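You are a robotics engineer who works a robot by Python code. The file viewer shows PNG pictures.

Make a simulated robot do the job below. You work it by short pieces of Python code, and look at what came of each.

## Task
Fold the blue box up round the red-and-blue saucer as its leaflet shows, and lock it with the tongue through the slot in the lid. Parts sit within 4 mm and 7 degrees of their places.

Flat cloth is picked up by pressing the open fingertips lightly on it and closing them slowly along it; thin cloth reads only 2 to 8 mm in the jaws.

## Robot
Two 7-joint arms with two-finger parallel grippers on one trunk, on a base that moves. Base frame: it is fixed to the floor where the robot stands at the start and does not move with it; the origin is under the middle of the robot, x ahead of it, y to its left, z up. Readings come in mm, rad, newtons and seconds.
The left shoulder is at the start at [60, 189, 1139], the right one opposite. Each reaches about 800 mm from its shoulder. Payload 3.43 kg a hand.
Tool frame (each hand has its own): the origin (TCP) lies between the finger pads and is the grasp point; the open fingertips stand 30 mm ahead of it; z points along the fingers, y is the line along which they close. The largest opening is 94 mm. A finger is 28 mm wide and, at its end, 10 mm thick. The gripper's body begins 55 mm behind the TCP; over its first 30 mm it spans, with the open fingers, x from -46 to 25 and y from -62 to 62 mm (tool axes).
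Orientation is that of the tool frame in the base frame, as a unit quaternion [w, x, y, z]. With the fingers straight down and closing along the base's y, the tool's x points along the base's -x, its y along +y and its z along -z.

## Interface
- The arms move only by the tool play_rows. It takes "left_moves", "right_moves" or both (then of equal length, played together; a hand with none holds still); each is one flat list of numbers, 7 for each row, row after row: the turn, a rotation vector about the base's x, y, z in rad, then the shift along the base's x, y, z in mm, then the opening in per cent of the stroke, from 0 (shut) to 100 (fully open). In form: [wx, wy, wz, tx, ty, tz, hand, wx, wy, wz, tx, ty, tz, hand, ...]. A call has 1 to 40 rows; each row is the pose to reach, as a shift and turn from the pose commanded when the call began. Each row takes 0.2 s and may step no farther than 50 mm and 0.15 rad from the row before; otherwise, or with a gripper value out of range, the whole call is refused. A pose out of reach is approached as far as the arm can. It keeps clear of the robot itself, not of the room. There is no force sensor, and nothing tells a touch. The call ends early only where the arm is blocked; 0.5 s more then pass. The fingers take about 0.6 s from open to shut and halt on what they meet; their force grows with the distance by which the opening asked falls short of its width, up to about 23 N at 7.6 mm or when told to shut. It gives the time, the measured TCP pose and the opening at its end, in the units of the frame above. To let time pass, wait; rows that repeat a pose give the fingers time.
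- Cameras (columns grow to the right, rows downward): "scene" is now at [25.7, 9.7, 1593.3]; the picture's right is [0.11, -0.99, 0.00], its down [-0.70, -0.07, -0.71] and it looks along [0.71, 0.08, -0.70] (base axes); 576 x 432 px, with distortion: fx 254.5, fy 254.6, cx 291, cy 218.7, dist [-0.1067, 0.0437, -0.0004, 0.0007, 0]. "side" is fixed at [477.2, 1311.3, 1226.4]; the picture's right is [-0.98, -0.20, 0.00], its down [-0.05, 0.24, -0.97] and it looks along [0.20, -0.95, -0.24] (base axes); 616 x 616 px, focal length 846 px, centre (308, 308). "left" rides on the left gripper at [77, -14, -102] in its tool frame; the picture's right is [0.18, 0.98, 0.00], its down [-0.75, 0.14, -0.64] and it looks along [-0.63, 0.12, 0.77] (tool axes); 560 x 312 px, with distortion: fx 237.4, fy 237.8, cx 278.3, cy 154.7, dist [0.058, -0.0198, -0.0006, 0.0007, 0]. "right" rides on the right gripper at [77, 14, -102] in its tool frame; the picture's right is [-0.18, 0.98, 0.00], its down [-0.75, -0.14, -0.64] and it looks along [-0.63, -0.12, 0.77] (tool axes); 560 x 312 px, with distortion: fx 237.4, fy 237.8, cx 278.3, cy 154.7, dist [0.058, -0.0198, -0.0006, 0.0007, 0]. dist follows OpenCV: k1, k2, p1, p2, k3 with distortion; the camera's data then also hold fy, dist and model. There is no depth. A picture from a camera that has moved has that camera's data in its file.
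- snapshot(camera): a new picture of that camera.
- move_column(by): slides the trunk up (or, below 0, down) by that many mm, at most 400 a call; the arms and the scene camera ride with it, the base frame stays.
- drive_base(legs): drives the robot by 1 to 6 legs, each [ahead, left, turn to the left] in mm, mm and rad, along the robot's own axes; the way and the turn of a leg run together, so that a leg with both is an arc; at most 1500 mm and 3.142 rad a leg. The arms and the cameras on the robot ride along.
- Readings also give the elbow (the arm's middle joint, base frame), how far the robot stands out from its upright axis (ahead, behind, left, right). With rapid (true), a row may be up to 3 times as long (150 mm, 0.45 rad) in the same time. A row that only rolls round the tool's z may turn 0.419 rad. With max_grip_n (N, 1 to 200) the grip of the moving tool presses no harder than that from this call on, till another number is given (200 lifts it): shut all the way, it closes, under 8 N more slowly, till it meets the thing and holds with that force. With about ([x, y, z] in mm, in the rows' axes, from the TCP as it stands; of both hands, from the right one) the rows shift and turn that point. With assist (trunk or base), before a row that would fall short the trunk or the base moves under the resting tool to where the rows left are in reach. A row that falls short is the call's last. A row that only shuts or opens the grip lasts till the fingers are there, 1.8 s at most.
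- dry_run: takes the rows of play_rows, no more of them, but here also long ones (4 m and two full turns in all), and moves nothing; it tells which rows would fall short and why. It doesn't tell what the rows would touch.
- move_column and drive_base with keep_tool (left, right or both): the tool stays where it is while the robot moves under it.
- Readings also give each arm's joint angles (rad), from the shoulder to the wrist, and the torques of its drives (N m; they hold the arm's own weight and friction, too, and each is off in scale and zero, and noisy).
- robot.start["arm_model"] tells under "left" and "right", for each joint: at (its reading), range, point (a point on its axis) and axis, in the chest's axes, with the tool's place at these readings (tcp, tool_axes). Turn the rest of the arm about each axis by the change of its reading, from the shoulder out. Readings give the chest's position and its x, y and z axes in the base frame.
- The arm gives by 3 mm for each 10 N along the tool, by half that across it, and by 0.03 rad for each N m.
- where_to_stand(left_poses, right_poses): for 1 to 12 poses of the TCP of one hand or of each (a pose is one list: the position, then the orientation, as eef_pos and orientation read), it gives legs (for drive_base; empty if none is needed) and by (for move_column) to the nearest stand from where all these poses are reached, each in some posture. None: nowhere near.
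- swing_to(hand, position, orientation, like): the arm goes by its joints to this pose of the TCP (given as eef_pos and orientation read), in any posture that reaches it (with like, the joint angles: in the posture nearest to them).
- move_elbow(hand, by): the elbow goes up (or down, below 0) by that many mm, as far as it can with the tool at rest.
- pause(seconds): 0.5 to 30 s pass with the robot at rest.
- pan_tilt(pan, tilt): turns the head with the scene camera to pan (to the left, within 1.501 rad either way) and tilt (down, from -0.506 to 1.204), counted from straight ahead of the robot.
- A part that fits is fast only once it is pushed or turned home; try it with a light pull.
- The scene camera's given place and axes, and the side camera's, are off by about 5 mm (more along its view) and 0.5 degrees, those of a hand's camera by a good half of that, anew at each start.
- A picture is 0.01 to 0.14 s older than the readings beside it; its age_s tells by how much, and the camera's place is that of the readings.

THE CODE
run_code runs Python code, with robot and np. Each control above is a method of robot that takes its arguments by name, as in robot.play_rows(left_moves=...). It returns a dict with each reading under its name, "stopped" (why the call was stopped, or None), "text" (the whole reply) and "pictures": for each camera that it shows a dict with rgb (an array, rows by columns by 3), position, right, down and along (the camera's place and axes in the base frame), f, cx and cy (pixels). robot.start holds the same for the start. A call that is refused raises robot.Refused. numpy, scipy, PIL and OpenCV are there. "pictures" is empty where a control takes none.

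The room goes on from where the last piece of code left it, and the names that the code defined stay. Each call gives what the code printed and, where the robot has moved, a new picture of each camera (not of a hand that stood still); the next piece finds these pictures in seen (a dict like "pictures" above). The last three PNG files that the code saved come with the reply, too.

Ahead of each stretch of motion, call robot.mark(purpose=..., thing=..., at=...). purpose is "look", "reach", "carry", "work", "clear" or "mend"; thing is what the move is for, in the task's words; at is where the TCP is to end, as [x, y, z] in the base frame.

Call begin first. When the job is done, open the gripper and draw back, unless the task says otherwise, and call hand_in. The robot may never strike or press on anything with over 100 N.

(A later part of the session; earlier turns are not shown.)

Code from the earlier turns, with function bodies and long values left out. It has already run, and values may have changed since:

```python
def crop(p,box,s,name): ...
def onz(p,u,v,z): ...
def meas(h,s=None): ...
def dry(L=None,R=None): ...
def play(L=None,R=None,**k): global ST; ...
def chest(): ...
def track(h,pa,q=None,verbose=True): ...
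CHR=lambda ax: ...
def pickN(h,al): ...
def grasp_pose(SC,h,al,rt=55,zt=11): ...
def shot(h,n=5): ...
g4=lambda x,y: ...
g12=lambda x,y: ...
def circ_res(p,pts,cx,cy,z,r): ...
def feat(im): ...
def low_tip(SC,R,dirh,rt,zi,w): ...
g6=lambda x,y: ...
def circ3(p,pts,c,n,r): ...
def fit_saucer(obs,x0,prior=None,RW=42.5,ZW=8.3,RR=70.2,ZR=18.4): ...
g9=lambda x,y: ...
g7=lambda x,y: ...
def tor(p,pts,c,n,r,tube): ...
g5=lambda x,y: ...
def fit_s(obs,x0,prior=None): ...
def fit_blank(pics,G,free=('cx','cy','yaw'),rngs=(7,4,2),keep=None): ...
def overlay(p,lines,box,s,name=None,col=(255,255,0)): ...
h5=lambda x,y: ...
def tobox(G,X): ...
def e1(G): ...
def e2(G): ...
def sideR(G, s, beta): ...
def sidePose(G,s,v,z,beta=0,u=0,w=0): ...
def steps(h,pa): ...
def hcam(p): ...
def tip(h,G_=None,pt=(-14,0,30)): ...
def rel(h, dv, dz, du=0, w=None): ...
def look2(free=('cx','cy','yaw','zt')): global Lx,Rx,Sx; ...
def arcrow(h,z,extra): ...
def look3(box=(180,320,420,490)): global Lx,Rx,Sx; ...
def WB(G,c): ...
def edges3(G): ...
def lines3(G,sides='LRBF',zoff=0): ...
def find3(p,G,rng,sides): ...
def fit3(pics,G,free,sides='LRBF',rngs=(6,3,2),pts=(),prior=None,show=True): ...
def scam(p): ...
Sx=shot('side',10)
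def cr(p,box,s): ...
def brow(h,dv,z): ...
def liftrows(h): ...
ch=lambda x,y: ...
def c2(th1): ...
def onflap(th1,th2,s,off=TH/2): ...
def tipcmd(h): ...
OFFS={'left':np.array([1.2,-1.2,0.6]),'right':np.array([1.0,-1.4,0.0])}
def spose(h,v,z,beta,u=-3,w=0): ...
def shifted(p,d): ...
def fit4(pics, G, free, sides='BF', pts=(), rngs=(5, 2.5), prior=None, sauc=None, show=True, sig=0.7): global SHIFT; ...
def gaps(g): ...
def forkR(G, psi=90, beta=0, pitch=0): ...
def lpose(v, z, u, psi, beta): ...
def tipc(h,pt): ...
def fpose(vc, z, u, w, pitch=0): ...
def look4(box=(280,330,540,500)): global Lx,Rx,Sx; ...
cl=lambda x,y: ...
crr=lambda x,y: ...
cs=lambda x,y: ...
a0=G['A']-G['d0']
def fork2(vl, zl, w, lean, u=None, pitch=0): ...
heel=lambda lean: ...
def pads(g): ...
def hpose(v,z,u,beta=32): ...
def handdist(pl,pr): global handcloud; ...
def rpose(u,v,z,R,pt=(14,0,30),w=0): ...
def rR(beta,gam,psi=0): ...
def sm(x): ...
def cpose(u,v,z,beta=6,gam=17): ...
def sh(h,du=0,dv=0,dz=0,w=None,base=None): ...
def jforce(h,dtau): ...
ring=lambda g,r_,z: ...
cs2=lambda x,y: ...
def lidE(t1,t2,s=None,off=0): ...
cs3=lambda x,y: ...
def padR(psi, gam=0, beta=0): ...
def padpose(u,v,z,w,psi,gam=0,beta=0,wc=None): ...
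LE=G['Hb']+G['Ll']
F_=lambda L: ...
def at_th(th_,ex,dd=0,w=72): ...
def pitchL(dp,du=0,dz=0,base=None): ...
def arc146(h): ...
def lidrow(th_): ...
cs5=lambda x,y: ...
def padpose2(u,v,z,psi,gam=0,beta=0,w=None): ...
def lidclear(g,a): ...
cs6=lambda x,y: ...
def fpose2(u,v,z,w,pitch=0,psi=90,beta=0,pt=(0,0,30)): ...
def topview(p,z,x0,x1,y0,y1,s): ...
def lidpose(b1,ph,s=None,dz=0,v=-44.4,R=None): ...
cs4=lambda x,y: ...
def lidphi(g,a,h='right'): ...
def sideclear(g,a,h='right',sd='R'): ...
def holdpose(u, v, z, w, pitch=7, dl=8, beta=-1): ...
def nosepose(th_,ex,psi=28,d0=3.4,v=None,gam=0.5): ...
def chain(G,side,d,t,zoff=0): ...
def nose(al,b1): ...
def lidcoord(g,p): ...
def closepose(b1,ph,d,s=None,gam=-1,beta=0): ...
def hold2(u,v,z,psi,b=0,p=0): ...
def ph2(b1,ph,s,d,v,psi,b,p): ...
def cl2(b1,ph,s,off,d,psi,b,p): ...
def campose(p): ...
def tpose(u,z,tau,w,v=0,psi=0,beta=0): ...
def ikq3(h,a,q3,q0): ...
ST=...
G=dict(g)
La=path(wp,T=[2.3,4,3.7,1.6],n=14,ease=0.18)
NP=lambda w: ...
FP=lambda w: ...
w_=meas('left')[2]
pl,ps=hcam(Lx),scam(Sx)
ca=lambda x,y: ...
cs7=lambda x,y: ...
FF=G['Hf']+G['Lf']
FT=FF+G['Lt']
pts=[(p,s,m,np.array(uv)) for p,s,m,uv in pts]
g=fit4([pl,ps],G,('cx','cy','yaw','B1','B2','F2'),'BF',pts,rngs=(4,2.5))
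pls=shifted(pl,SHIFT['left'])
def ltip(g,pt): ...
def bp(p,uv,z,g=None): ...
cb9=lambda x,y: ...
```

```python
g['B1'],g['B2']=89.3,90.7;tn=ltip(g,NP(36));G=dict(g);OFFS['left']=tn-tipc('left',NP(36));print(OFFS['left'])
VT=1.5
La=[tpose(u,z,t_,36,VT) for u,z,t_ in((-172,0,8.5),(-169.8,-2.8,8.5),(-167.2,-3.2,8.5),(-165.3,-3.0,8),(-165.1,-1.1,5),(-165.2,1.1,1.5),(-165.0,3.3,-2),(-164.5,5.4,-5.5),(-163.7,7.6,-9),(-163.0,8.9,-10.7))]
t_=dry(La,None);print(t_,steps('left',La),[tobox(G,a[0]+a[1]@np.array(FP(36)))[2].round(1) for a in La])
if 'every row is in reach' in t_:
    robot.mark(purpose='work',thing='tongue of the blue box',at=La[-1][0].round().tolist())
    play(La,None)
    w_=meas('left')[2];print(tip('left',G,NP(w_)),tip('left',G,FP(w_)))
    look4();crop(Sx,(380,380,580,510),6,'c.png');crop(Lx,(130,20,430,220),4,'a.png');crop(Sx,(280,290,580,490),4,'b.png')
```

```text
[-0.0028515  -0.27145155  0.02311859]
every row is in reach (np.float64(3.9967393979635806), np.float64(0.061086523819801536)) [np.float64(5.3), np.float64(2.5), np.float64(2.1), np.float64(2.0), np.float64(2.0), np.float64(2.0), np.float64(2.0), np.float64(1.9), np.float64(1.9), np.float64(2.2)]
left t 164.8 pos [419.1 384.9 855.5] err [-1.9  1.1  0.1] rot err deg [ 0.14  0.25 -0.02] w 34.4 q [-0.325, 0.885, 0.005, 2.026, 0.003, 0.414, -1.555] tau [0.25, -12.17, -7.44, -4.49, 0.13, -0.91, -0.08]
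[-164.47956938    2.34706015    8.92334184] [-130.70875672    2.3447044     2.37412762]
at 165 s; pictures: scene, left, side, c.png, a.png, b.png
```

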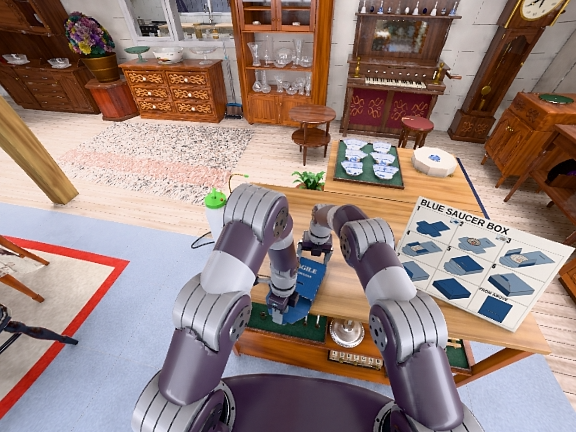

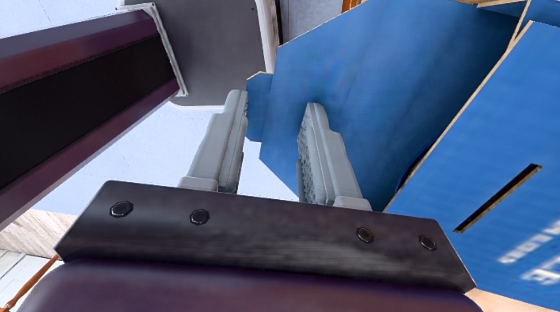

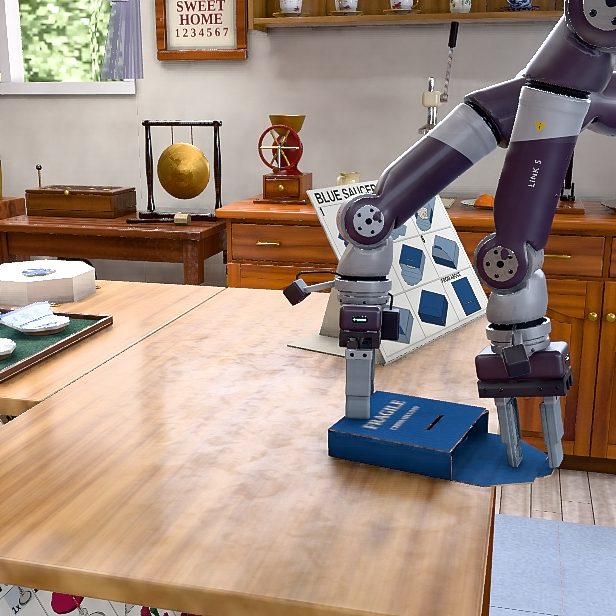

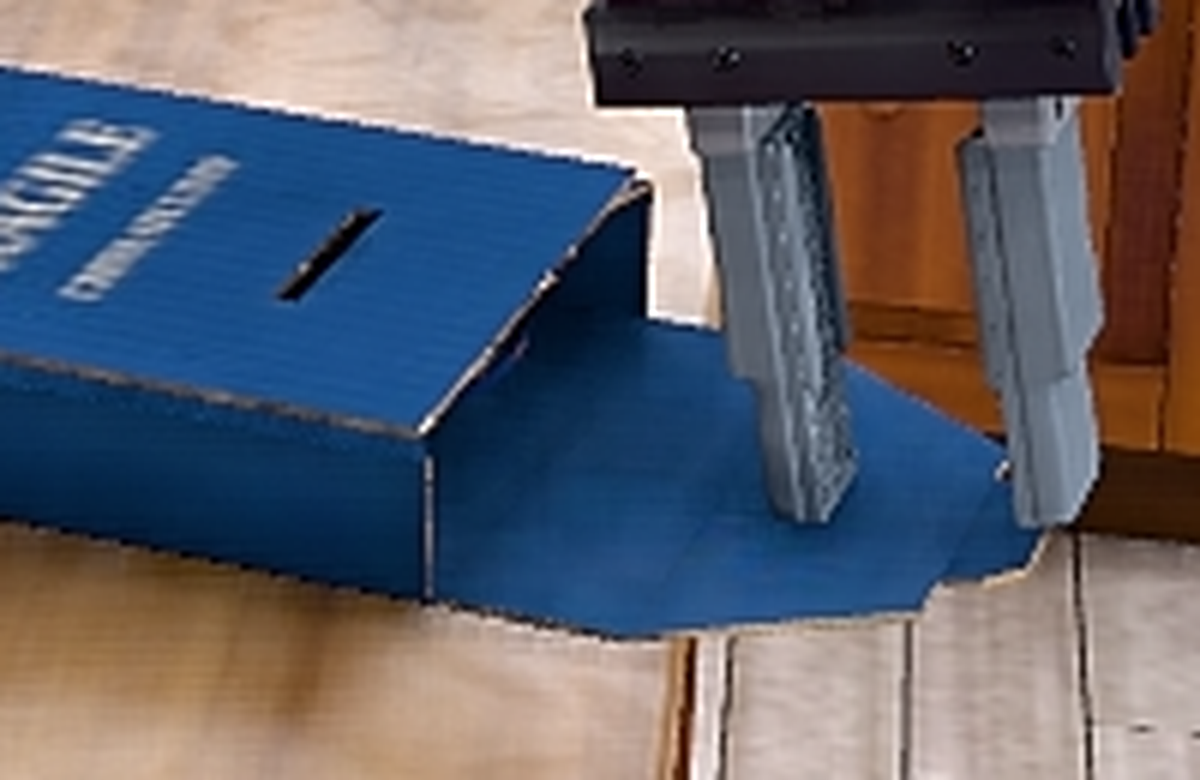

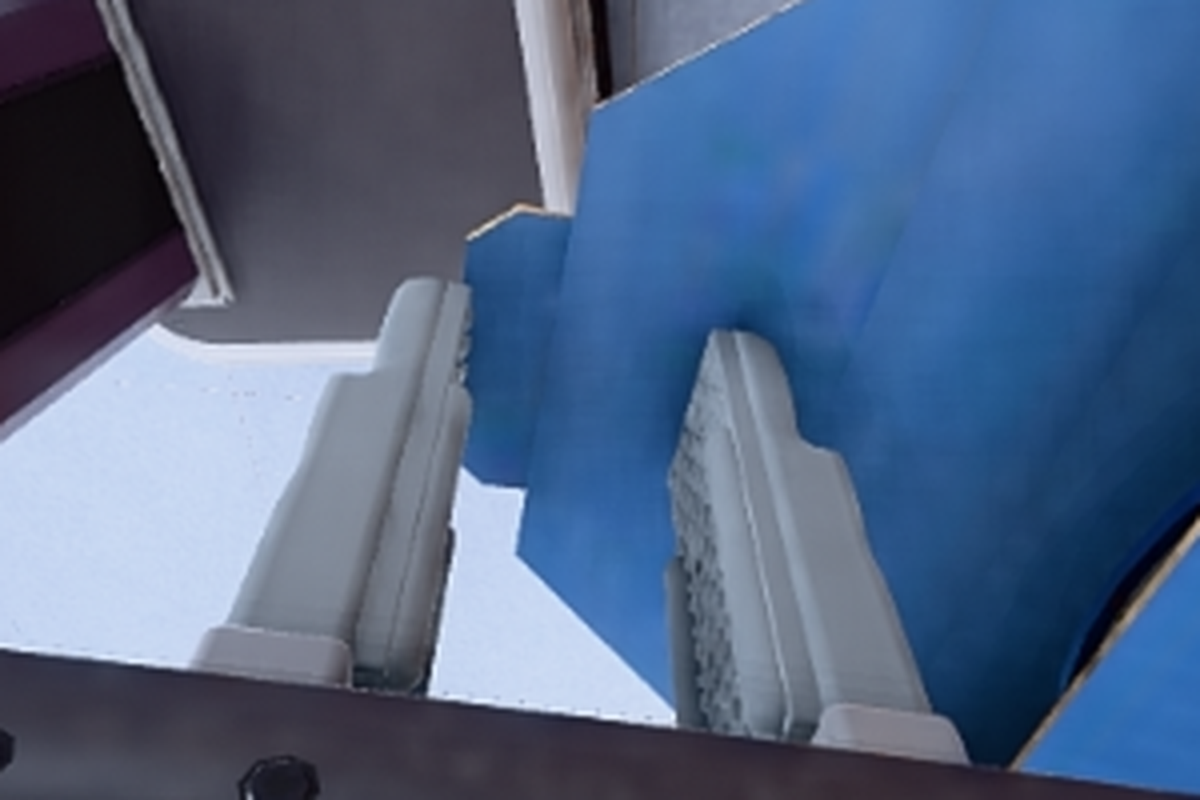

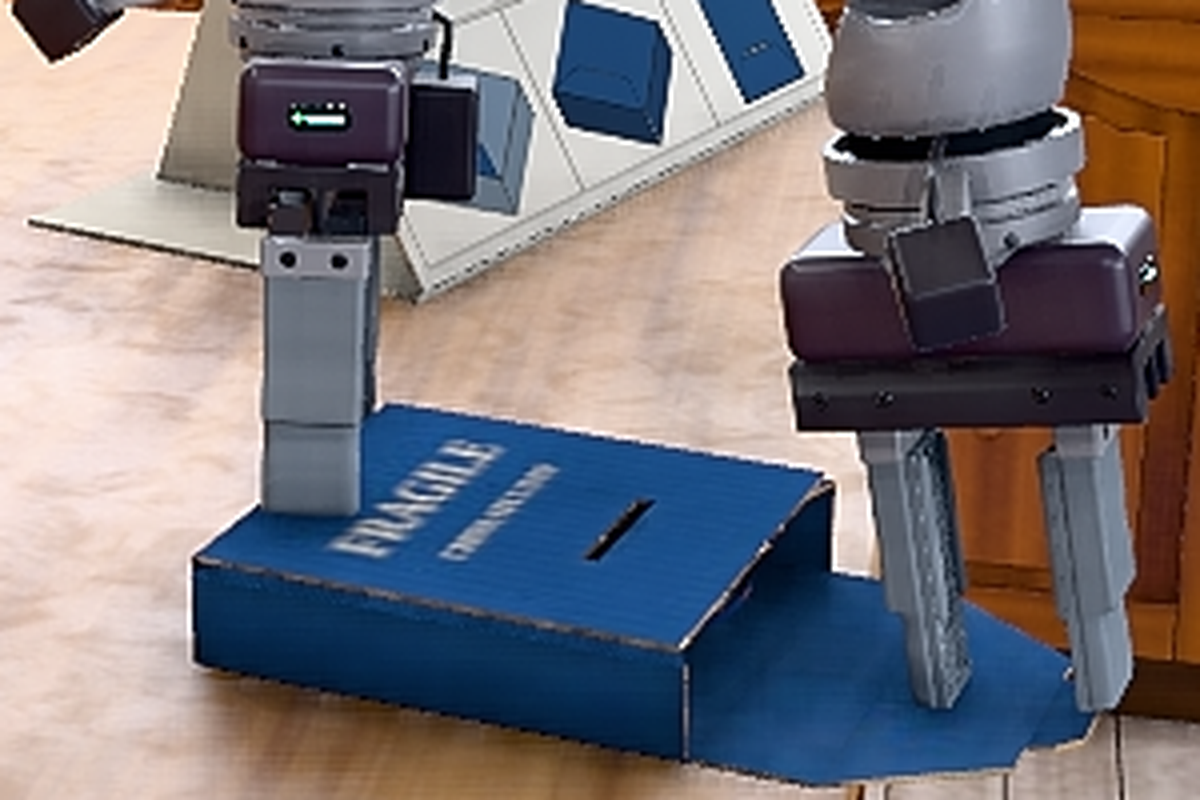

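```python
pl,ps=hcam(Lx),scam(Sx)
pts=[(pl,'F',(FF-.01,40),ca(594,109)),(pl,'F',(FF-.01,-40),ca(516,552)),(pl,'F',(FT,19),ca(467,238)),(pl,'F',(FF+8.3,25),ca(521,206)),(pl,'F',(FF+8.3,-25),ca(482,482)),(pl,'F',(FF+.01,25),ca(572,216)),(pl,'F',(FF+.01,-25),ca(527,489)),
     (ps,'F',(FF-.01,40),cs7(921,614)),(ps,'F',(FT,19),cs7(1026,570)),(ps,'F',(G['Hf'],G['Wf']),cs7(620,638))]
pts=[(p,s,m,np.array(uv)) for p,s,m,uv in pts]
g=fit4([pl,ps],dict(G,F3=12,F2=0),('cx','cy','yaw','F2','F3'),'F',pts,rngs=(4,2.5))
pls=shifted(pl,SHIFT['left'])
print('near',ltip(g,NP(35)).round(1),'far',ltip(g,FP(35)).round(1),'tip',np.round(chain(g,'F',FT,0),1),'cmd',tipc('left',NP(36)).round(1))
overlay(pls,lines3(g),(220,40,330,170),7,'a.png');overlay(ps,lines3(g),(500,430,580,500),12,'c.png')
```

```text
cx=556.9±0.5 cy=347.3±0.8 yaw=-0.2567±0.005 F2=-0.4±0.7 F3=10.7±2.6 [2, 36] rms 0.36 shifts [ 0.3 -0.4  0.5 -0.   0.  -0.1]
point residuals [(0.1, -0.2), (-0.1, 0.1), (0.2, -0.0), (-0.7, 0.1), (-0.3, 0.1), (0.8, 0.4), (-0.1, 0.2), (-1.0, -0.4), (-0.6, -0.2), (0.8, 0.0)]
near [-165.3    1.1    9.5] far [-130.9    1.2    2.8] tip [-168.8    0.     3.3] cmd [-163.     1.8    8.9]
at 165 s; pictures: a.png, c.png
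```

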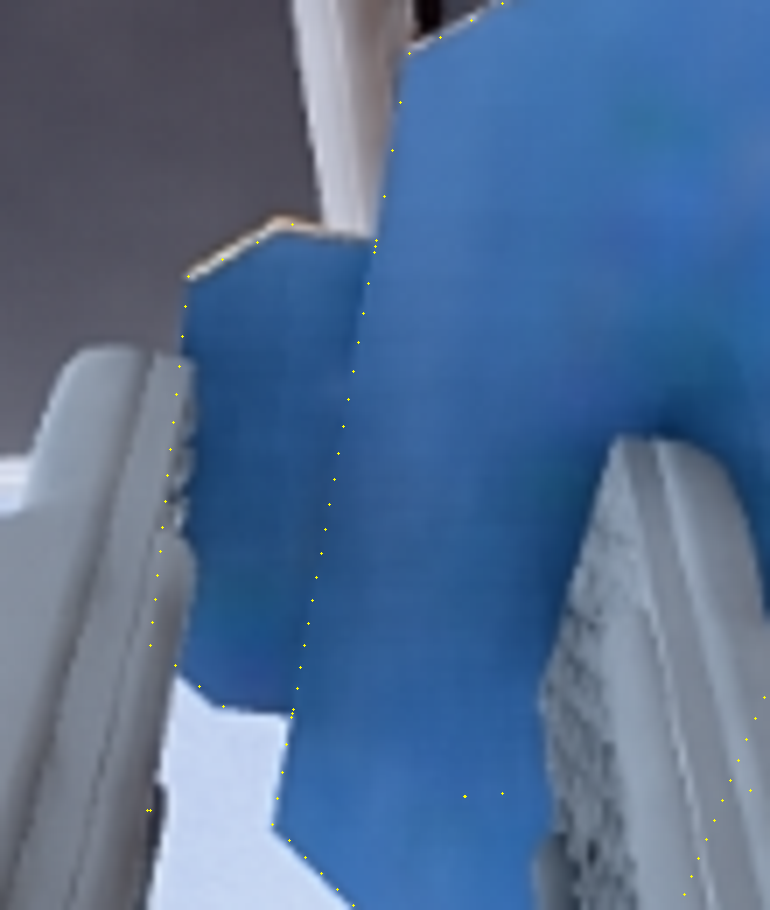

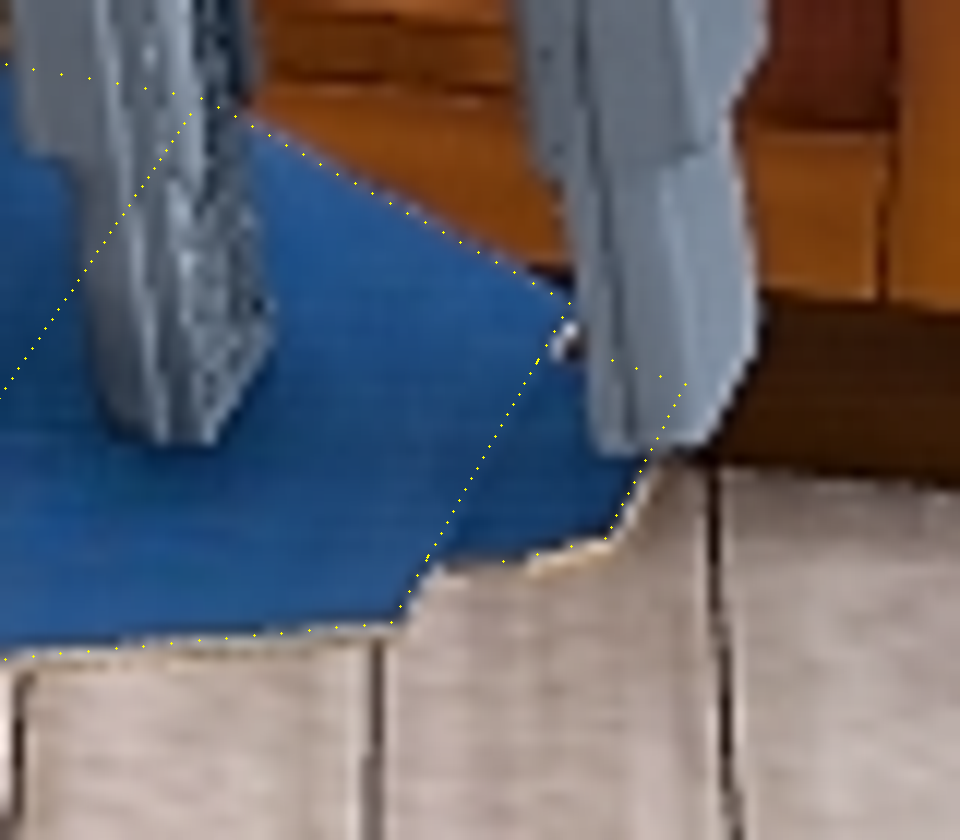

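```python
g['F2']=0;G=dict(g);OFFS['left']=np.array([0,0,0.2])
La=[tpose(u,z,t_,36,VT) for u,z,t_ in((-169,9,-7),(-173.5,4.5,0),(-173,-1.5,7),(-170.5,-5.2,12),(-165.8,-5.2,12),(-162.7,-4.6,11),(-162.3,-2.1,7),(-162.0,0.4,3),(-161.3,2.9,-1),(-160.2,5.1,-4.5),(-158.6,7.0,-7),(-156.5,8.5,-8),(-154,9.5,-8),(-152.3,10,-8))]
t_=dry(La,None);print(t_,steps('left',La),[tobox(G,a[0]+a[1]@np.array(FP(36)))[2].round(1) for a in La])
if 'every row is in reach' in t_:
    robot.mark(purpose='mend',thing='tongue of the blue box',at=La[-1][0].round().tolist())
    play(La,None)
    w_=meas('left')[2];print(tip('left',G,NP(w_)),tip('left',G,FP(w_)))
    look4();crop(Sx,(380,380,580,510),6,'c.png');crop(Lx,(130,20,430,220),4,'a.png');crop(Sx,(280,290,580,490),4,'b.png')
```

```text
every row is in reach (np.float64(8.287873513685591), np.float64(0.12217304763960306)) [np.float64(4.4), np.float64(4.3), np.float64(2.7), np.float64(2.1), np.float64(2.1), np.float64(2.1), np.float64(2.1), np.float64(2.1), np.float64(2.1), np.float64(2.1), np.float64(2.4), np.float64(3.3), np.float64(4.3), np.float64(4.8)]
left t 167.8 pos [430.6 381.  856.1] err [-0.7 -0.8 -1.3] rot err deg [-0.12  0.11 -0.02] w 36.5 q [-0.319, 0.866, 0.033, 2.007, 0.014, 0.377, -1.573] tau [-0.35, -13.31, -7.53, -3.94, -0.1, -0.37, 0.01]
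[-153.01073179    0.471653      8.56180498] [-116.87279821    0.44422018    3.43354955]
at 168 s; pictures: scene, left, side, c.png, a.png, b.png
```

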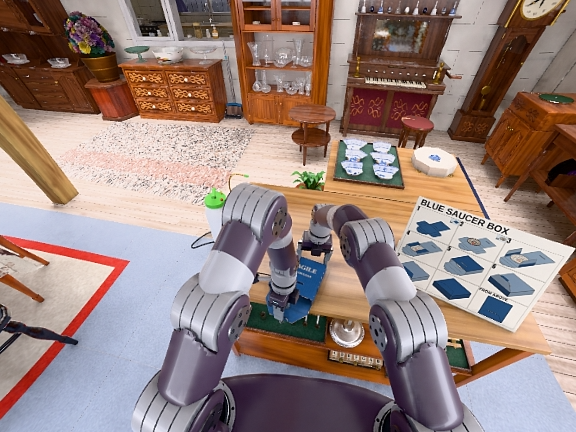

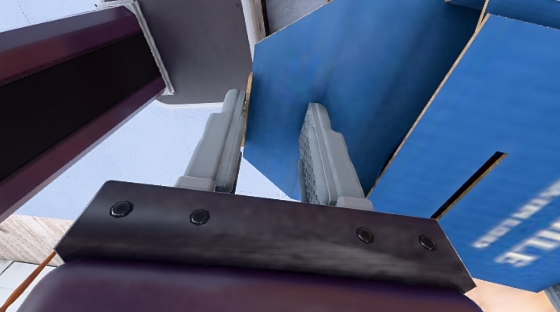

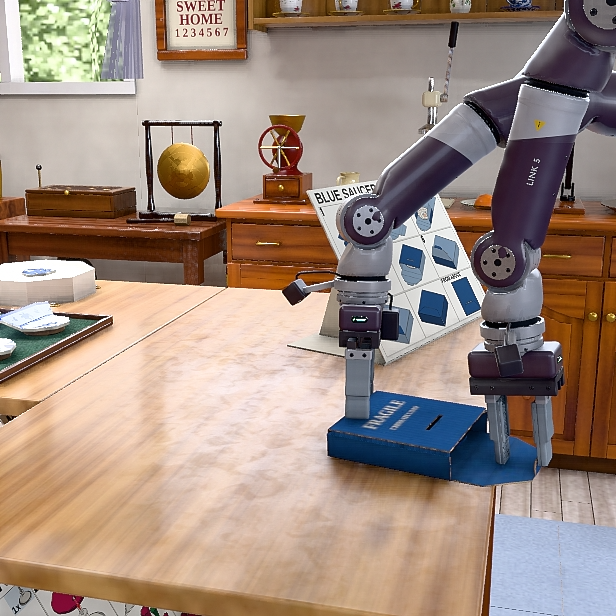

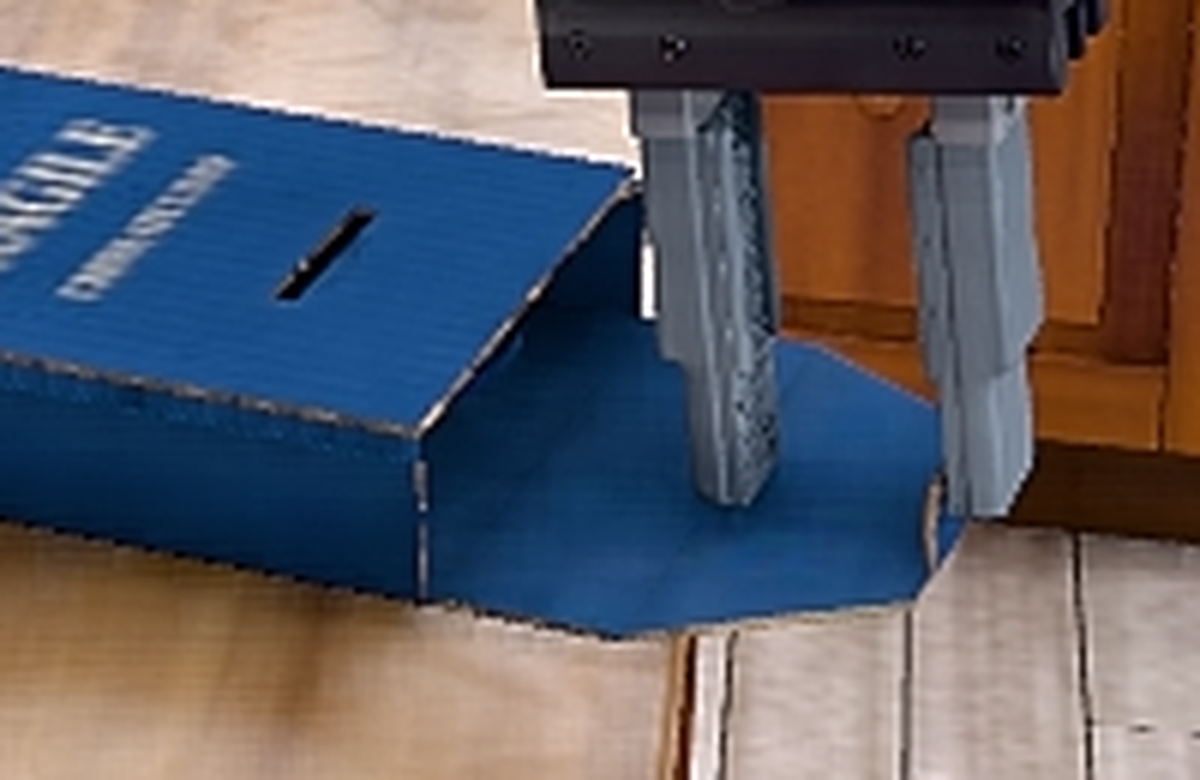

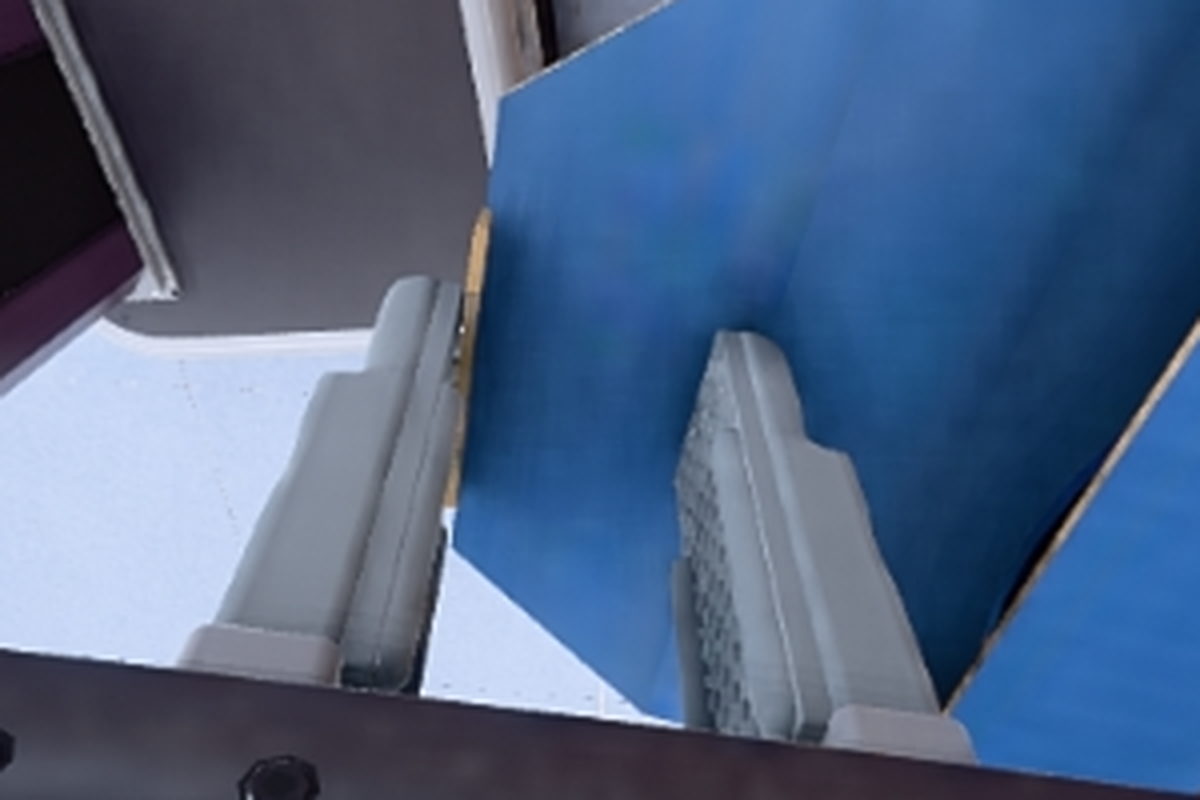

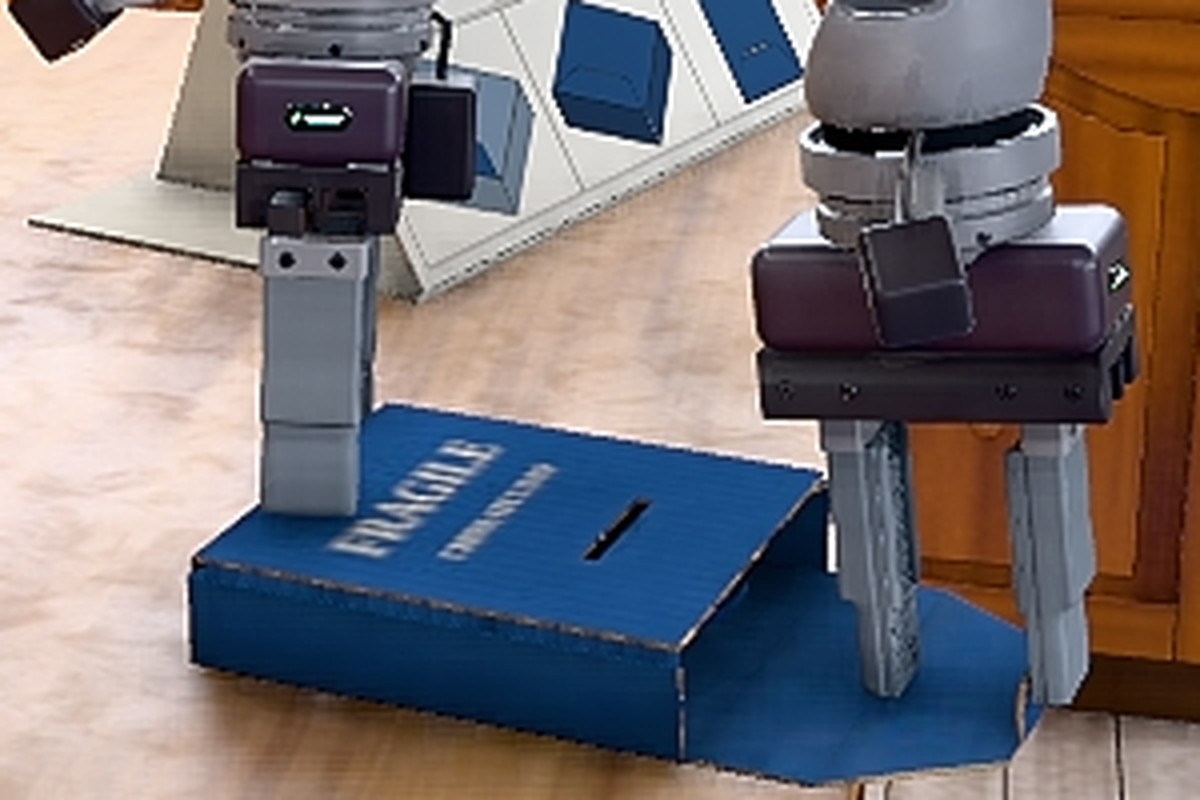

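```python
pl,ps=hcam(Lx),scam(Sx)
pts=[(pl,'F',(FF-.01,40),ca(500,98)),(pl,'F',(FF-.01,-40),ca(453,546)),(pl,'F',(FF+8.3,25),ca(484,215)),(pl,'F',(FT,19),ca(477,238)),(pl,'F',(FF+8.3,-25),ca(449,507)),
     (ps,'F',(FF-.01,40),cs7(915,600)),(ps,'F',(FF+8.3,25),cs7(929,520)),(ps,'F',(FF+.01,25),cs7(932,568)),(ps,'F',(FT,19),cs7(934,482)),(ps,'F',(G['Hf'],G['Wf']),cs7(615,638)),(ps,'B',(LE,G['Wb']),cs7(418,435)),(ps,'L',(0.01,-a0),cs7(423,602))]
pts=[(p,s,m,np.array(uv)) for p,s,m,uv in pts]
g=fit4([pl,ps],dict(G,F3=92,F2=1),('cx','cy','yaw','F2','F3','B1'),'F',pts,rngs=(4,2.5),prior={'B1':3})
g['B2']=180-g['B1']
pls=shifted(pl,SHIFT['left'])
print('near',ltip(g,NP(36)).round(1),'far',ltip(g,FP(36)).round(1),'root',np.round(chain(g,'F',FF,0),1),'tip',np.round(chain(g,'F',FT,0),1),'cmd',tipc('left',NP(36)).round(1))
overlay(pls,lines3(g),(220,40,330,170),7,'a.png');overlay(ps,lines3(g),(500,430,580,500),12,'c.png')
```

```text
cx=558.0±0.5 cy=347.9±0.9 yaw=-0.2528±0.006 F2=2.9±0.6 F3=94.1±1.7 B1=89.5±0.3 [2, 26] rms 1.57 shifts [-0.6 -0.2  0.2  0.1  0.  -0. ]
point residuals [(0.4, -4.0), (-0.2, -1.1), (-0.3, 1.0), (-1.0, 11.1), (0.9, -0.1), (-0.5, -0.2), (-0.4, 0.7), (-0.4, -0.2), (-0.4, -0.7), (1.1, 0.1), (-0.4, 0.1), (0.1, -0.5)]
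near [-1.541e+02 -1.000e-01  8.700e+00] far [-118.5   -0.2    3.7] root [-154.     0.     3.1] tip [-152.1    0.    18. ] cmd [-152.3    1.5    9.8]
at 168 s; pictures: a.png, c.png
```

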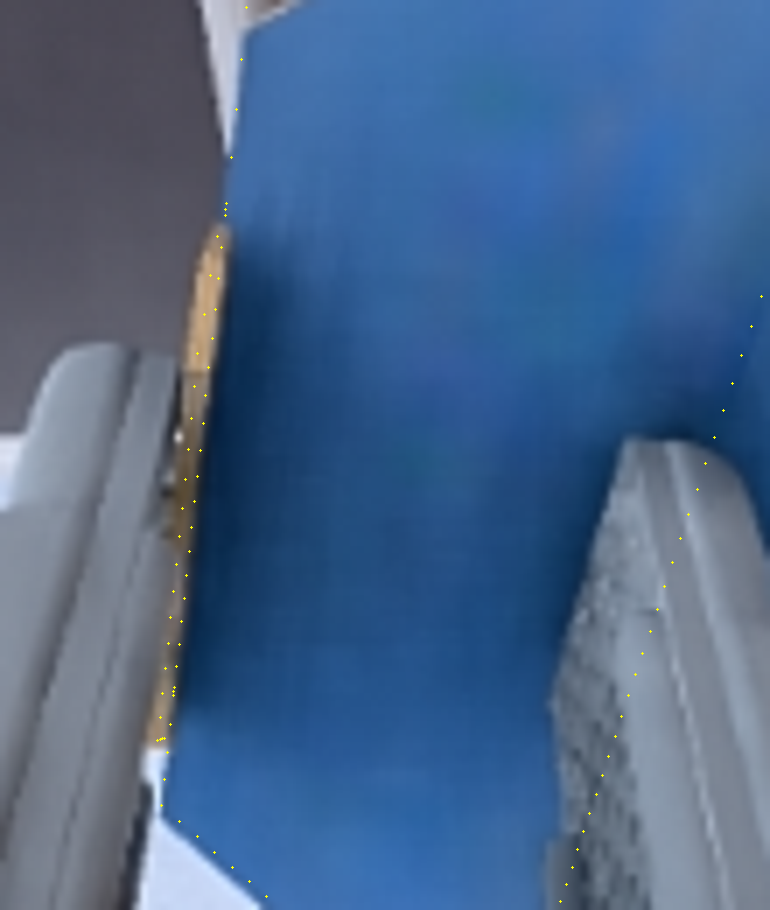

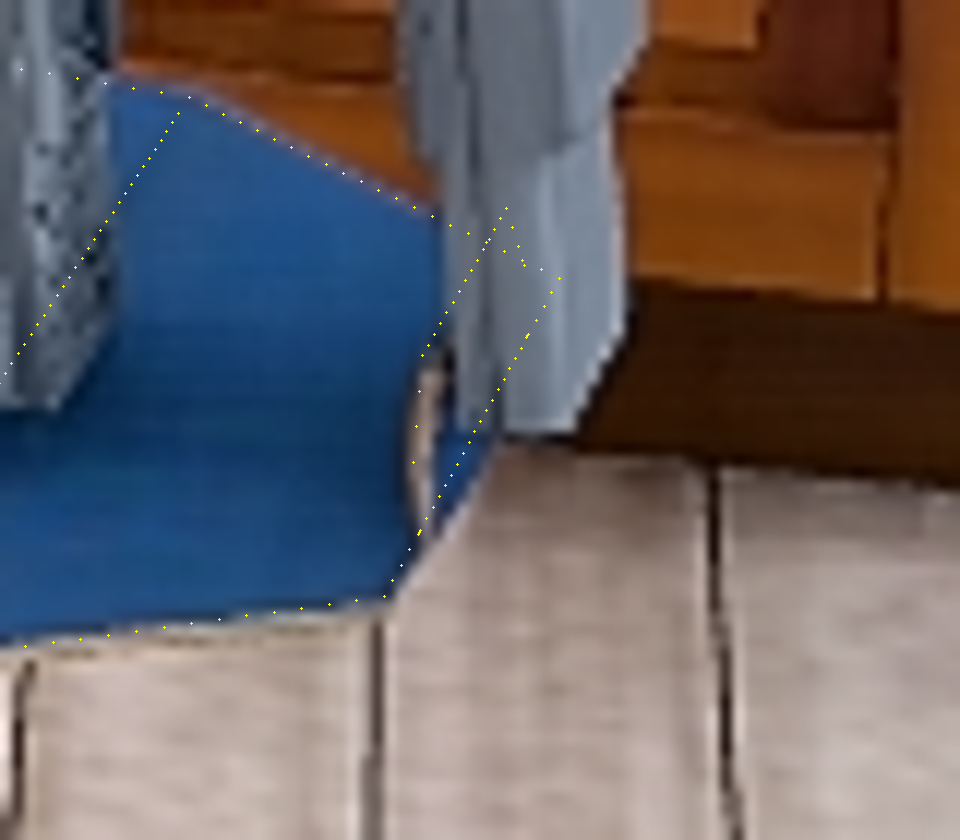

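```python
G=dict(g);c0=tipc('left',NP(36));OFFS['left']=np.array([0,0,0.]);VT=c0[1]
La=[tpose(u,z,t_,36,VT) for u,z,t_ in((-150.8,10.0,-7.5),(-148.6,9.7,-6.5),(-146.6,9.0,-5.5),(-145.2,8.2,-4.5),(-144.7,7.8,-4))]
t_=dry(La,None);print(t_,steps('left',La),[tobox(G,a[0]+a[1]@np.array(FP(36)))[2].round(1) for a in La])
if 'every row is in reach' in t_:
    robot.mark(purpose='work',thing='tongue of the blue box',at=La[-1][0].round().tolist())
    play(La,None)
    w_=meas('left')[2];print(tip('left',G,NP(w_)),tip('left',G,FP(w_)))
    look4();crop(Sx,(500,430,580,500),12,'c.png');crop(Lx,(220,40,330,170),7,'a.png');crop(Sx,(280,290,580,490),4,'b.png')
```

```text
every row is in reach (np.float64(2.1687296450602793), np.float64(0.01745329251994333)) [np.float64(5.3), np.float64(5.6), np.float64(5.5), np.float64(5.4), np.float64(5.3)]
left t 169.1 pos [437.3 381.3 855.4] err [-0.3  1.  -1.5] rot err deg [-0.35 -0.03 -0.14] w 36.1 q [-0.318, 0.845, 0.049, 2.035, 0.017, 0.281, -1.576] tau [-0.05, -12.87, -6.14, -2.16, 0.01, -0.18, -0.03]
[-145.2264921     2.03303837    6.29022952] [-109.20932563    1.93129314    3.84822888]
at 169 s; pictures: scene, left, side, c.png, a.png, b.png
```

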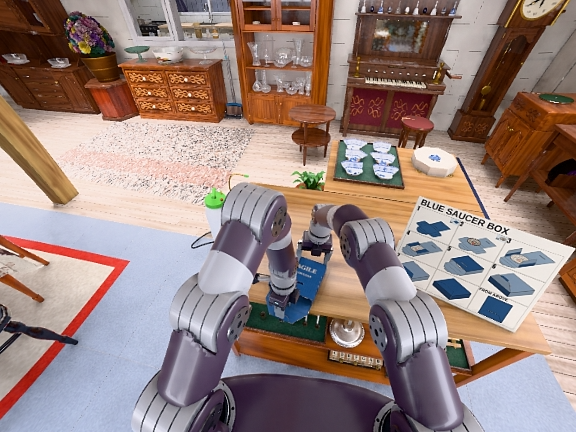

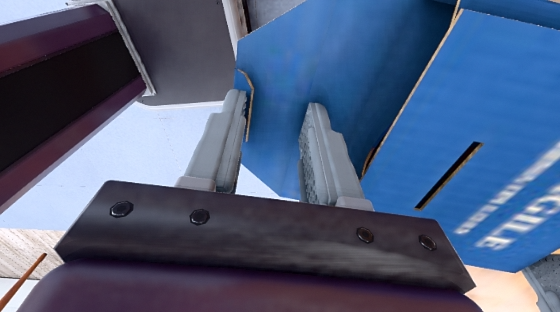

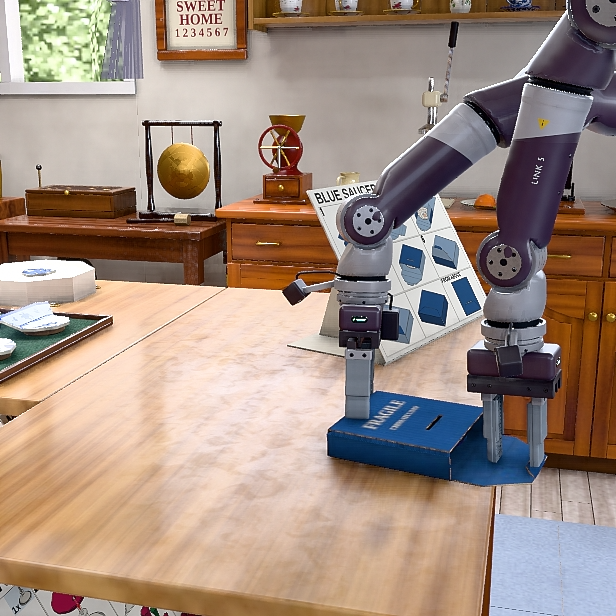

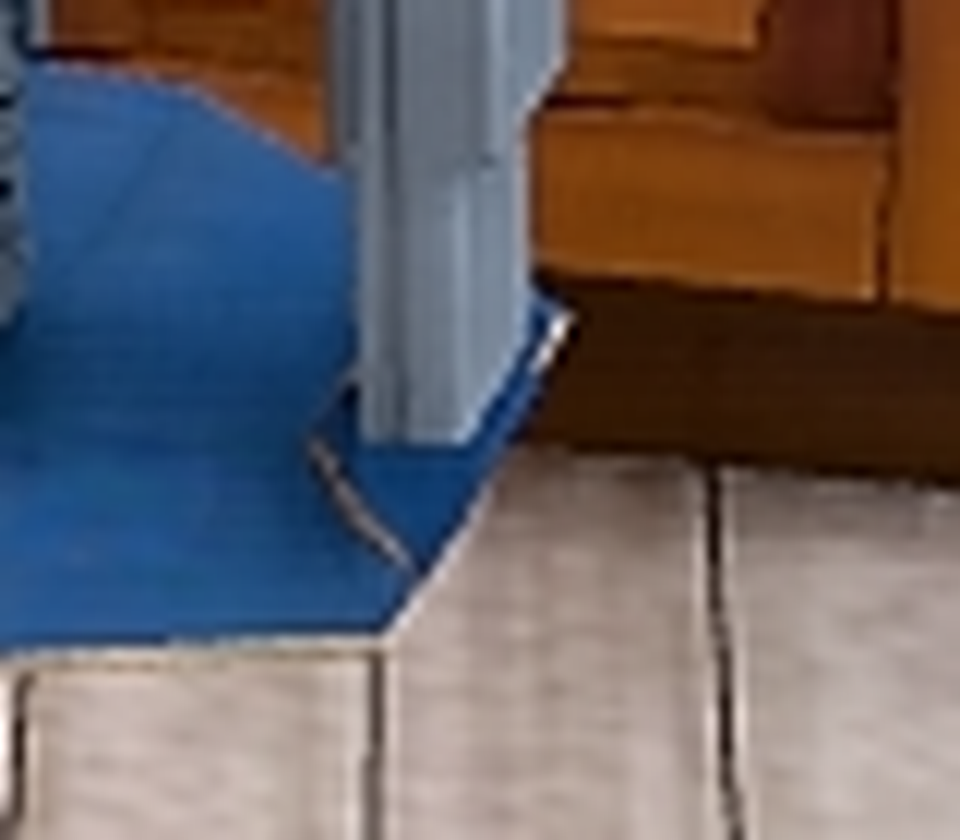

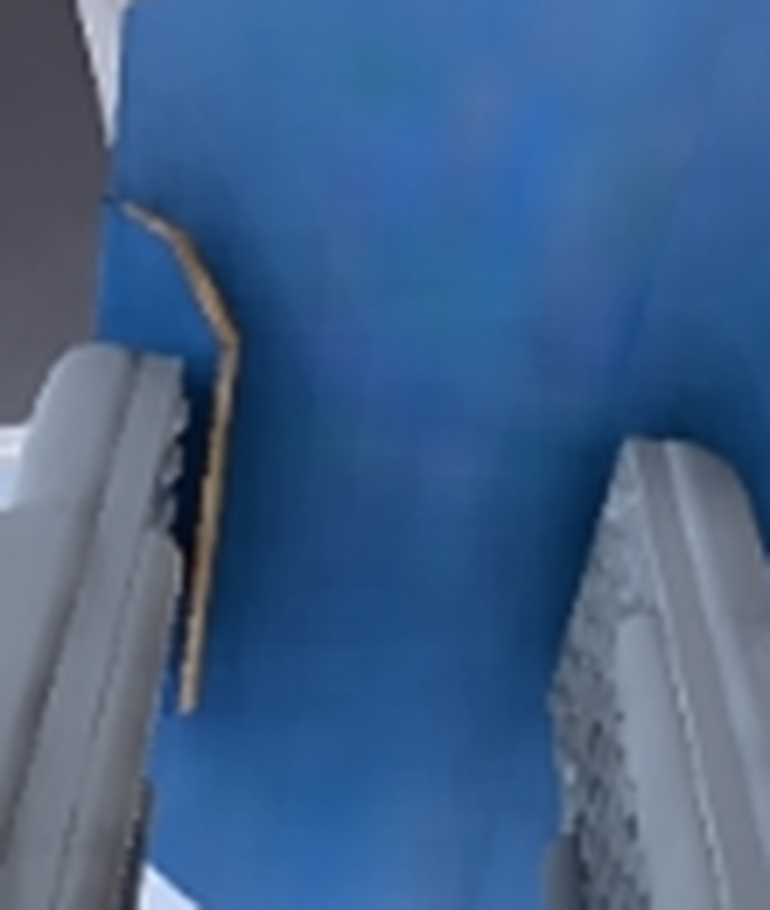

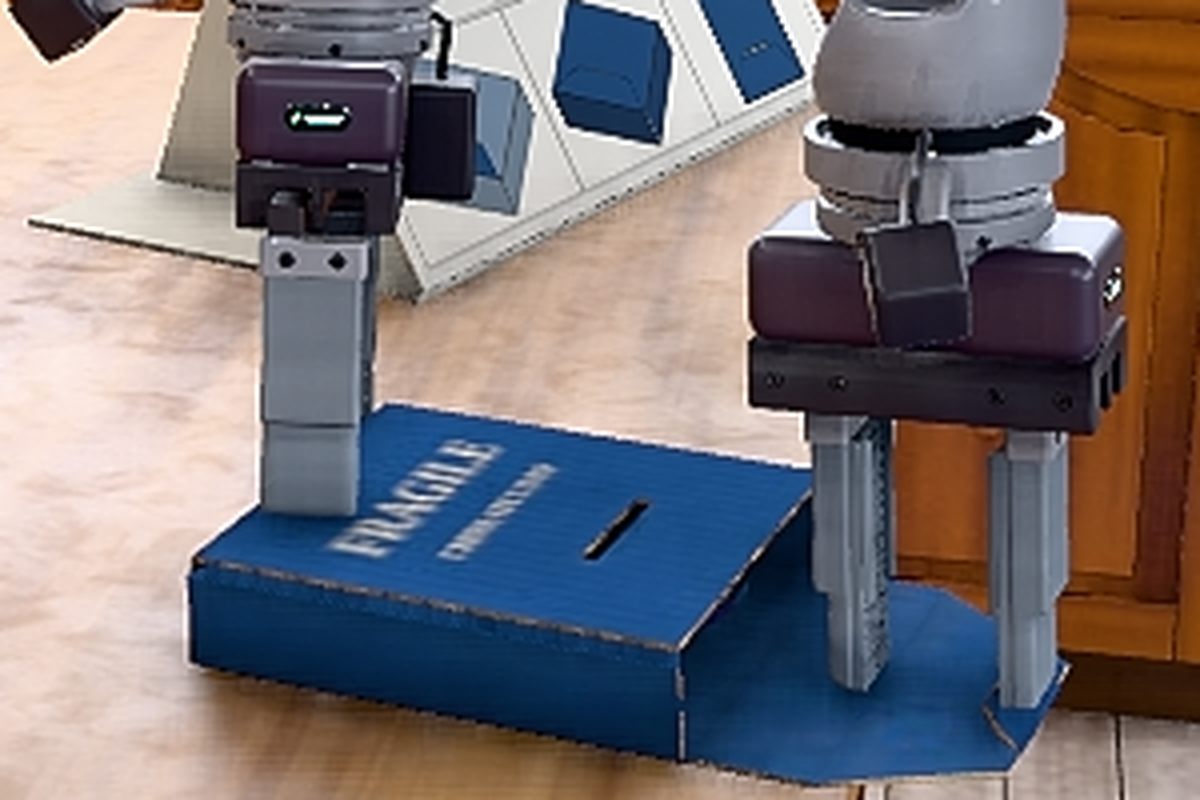

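```python
pl,ps=hcam(Lx),scam(Sx)
c7=lambda x,y:(220+x/7-.5,40+y/7-.5);c12=lambda x,y:(500+x/12-.5,430+y/12-.5)
pts=[(pl,'F',(FF-.01,40),c7(126,8)),(pl,'F',(FF+8.3,25),c7(179,238)),(pl,'F',(FT,19),c7(230,342)),(pl,'F',(FT,-19),c7(187,712)),(pl,'F',(FF+.01,25),c7(112,201)),
     (ps,'F',(FF-.01,40),c12(385,645)),(ps,'F',(FF+.01,25),c12(418,580)),(ps,'F',(FT,19),c12(312,445)),(ps,'F',(FF-.01,-40),c12(568,316)),(ps,'F',(G['Hf'],G['Wf']),cs4(810,783)),(ps,'L',(0.01,-a0),cs4(682,759))]
pts=[(p,s,m,np.array(uv)) for p,s,m,uv in pts]
g=fit4([pl,ps],dict(G,F3=140,F2=-2),('cx','cy','yaw','F2','F3'),'F',pts,rngs=(3,2.5))
pls=shifted(pl,SHIFT['left'])
print('near',ltip(g,NP(36)).round(1),'far',ltip(g,FP(36)).round(1),'root',np.round(chain(g,'F',FF,0),1),'tip',np.round(chain(g,'F',FT,0),1),'cmd',tipc('left',NP(36)).round(1))
overlay(pls,lines3(g),(220,40,330,170),7,'a.png');overlay(ps,lines3(g),(500,430,580,500),12,'c.png')
```

```text
cx=557.2±0.5 cy=346.1±0.9 yaw=-0.2616±0.007 F2=-2.7±0.7 F3=146.7±1.8 [1, 23] rms 0.4 shifts [ 0.2 -0.1  0.3 -0.   0.  -0. ]
point residuals [(-0.2, -0.5), (0.4, 0.4), (0.3, 0.5), (-0.3, 0.0), (-0.1, -0.2), (-0.4, -0.5), (-0.1, -0.4), (-0.5, -0.7), (-0.3, 0.1), (0.9, 0.3), (0.1, -0.4)]
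near [-144.7    2.6    6.6] far [-108.7    2.8    4.1] root [-154.     0.    -1.2] tip [-141.8    0.     7.6] cmd [-144.7    1.2    7.8]
at 169 s; pictures: a.png, c.png
```

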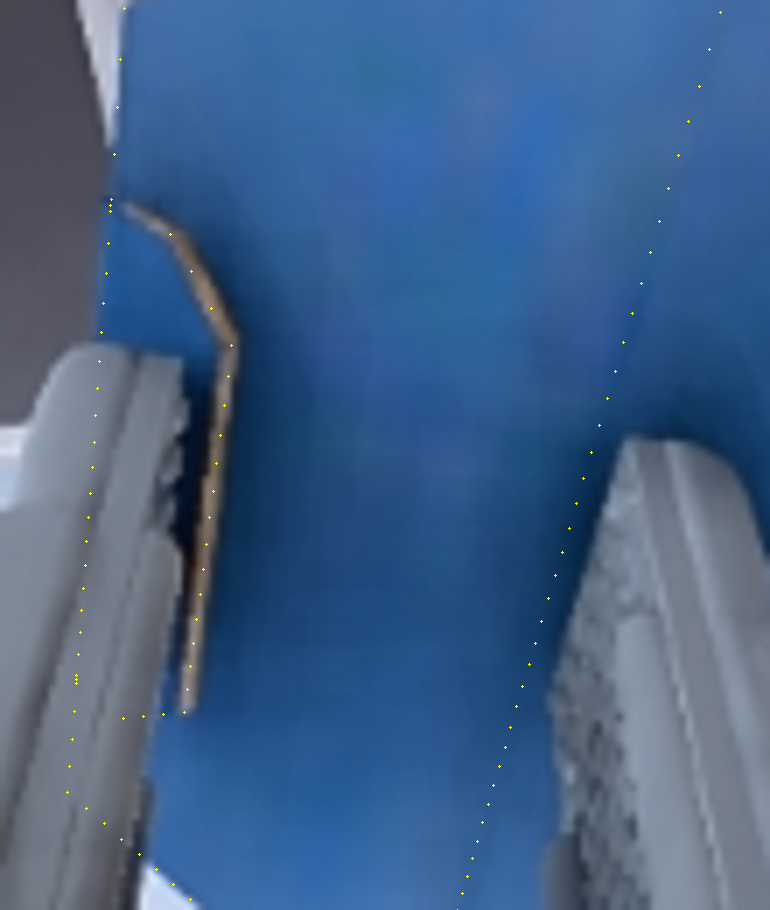

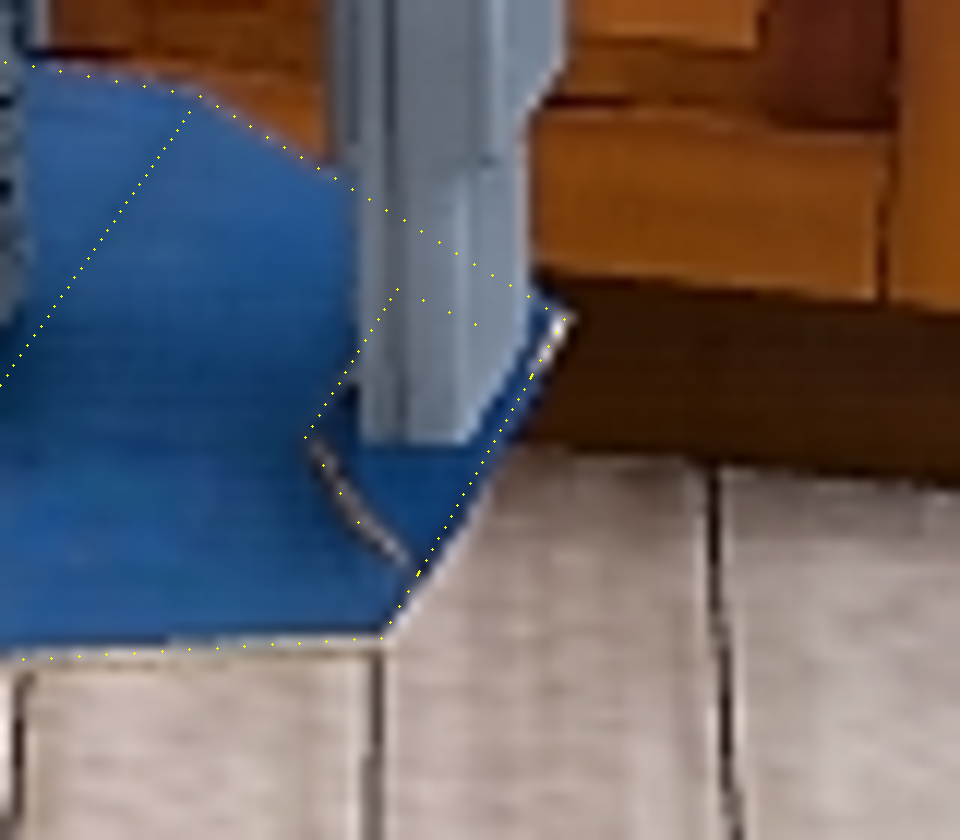

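```python
La=[tpose(u,z,t_,36,VT) for u,z,t_ in((-146.5,9.2,-4),(-151,10.6,-3),(-157,9.8,0),(-161.5,5.5,4.5),(-162.5,0.5,8.5),(-161.5,-3,11),(-161,-3.8,11.5))]
t_=dry(La,None);print(t_,steps('left',La),[tobox(G,a[0]+a[1]@np.array(FP(36)))[2].round(1) for a in La])
if 'every row is in reach' in t_:
    robot.mark(purpose='reach',thing='front wall and front flap of the blue box',at=La[-1][0].round().tolist())
    play(La,None)
    w_=meas('left')[2];print(tip('left',G,NP(w_)),tip('left',G,FP(w_)))
    look4();crop(Sx,(500,430,580,500),12,'c.png');crop(Lx,(220,40,330,170),7,'a.png');crop(Sx,(280,290,580,490),4,'b.png')
```

```text
every row is in reach (np.float64(7.54763305968662), np.float64(0.07853981633974481)) [np.float64(6.7), np.float64(8.7), np.float64(9.8), np.float64(8.3), np.float64(5.8), np.float64(3.9), np.float64(3.4)]
left t 170.7 pos [412.5 386.4 848.8] err [-1.2 -0.1 -0.8] rot err deg [-0.26 -0.17 -0.16] w 36.0 q [-0.326, 0.742, 0.197, 2.262, 0.014, -0.264, -1.564] tau [-0.1, -11.71, -5.58, -0.55, 0.06, -0.15, -0.05]
[-161.99915944    0.79890739   -4.63327537] [-126.75141795    0.72503757    2.68732999]
at 171 s; pictures: scene, left, side, c.png, a.png, b.png
```

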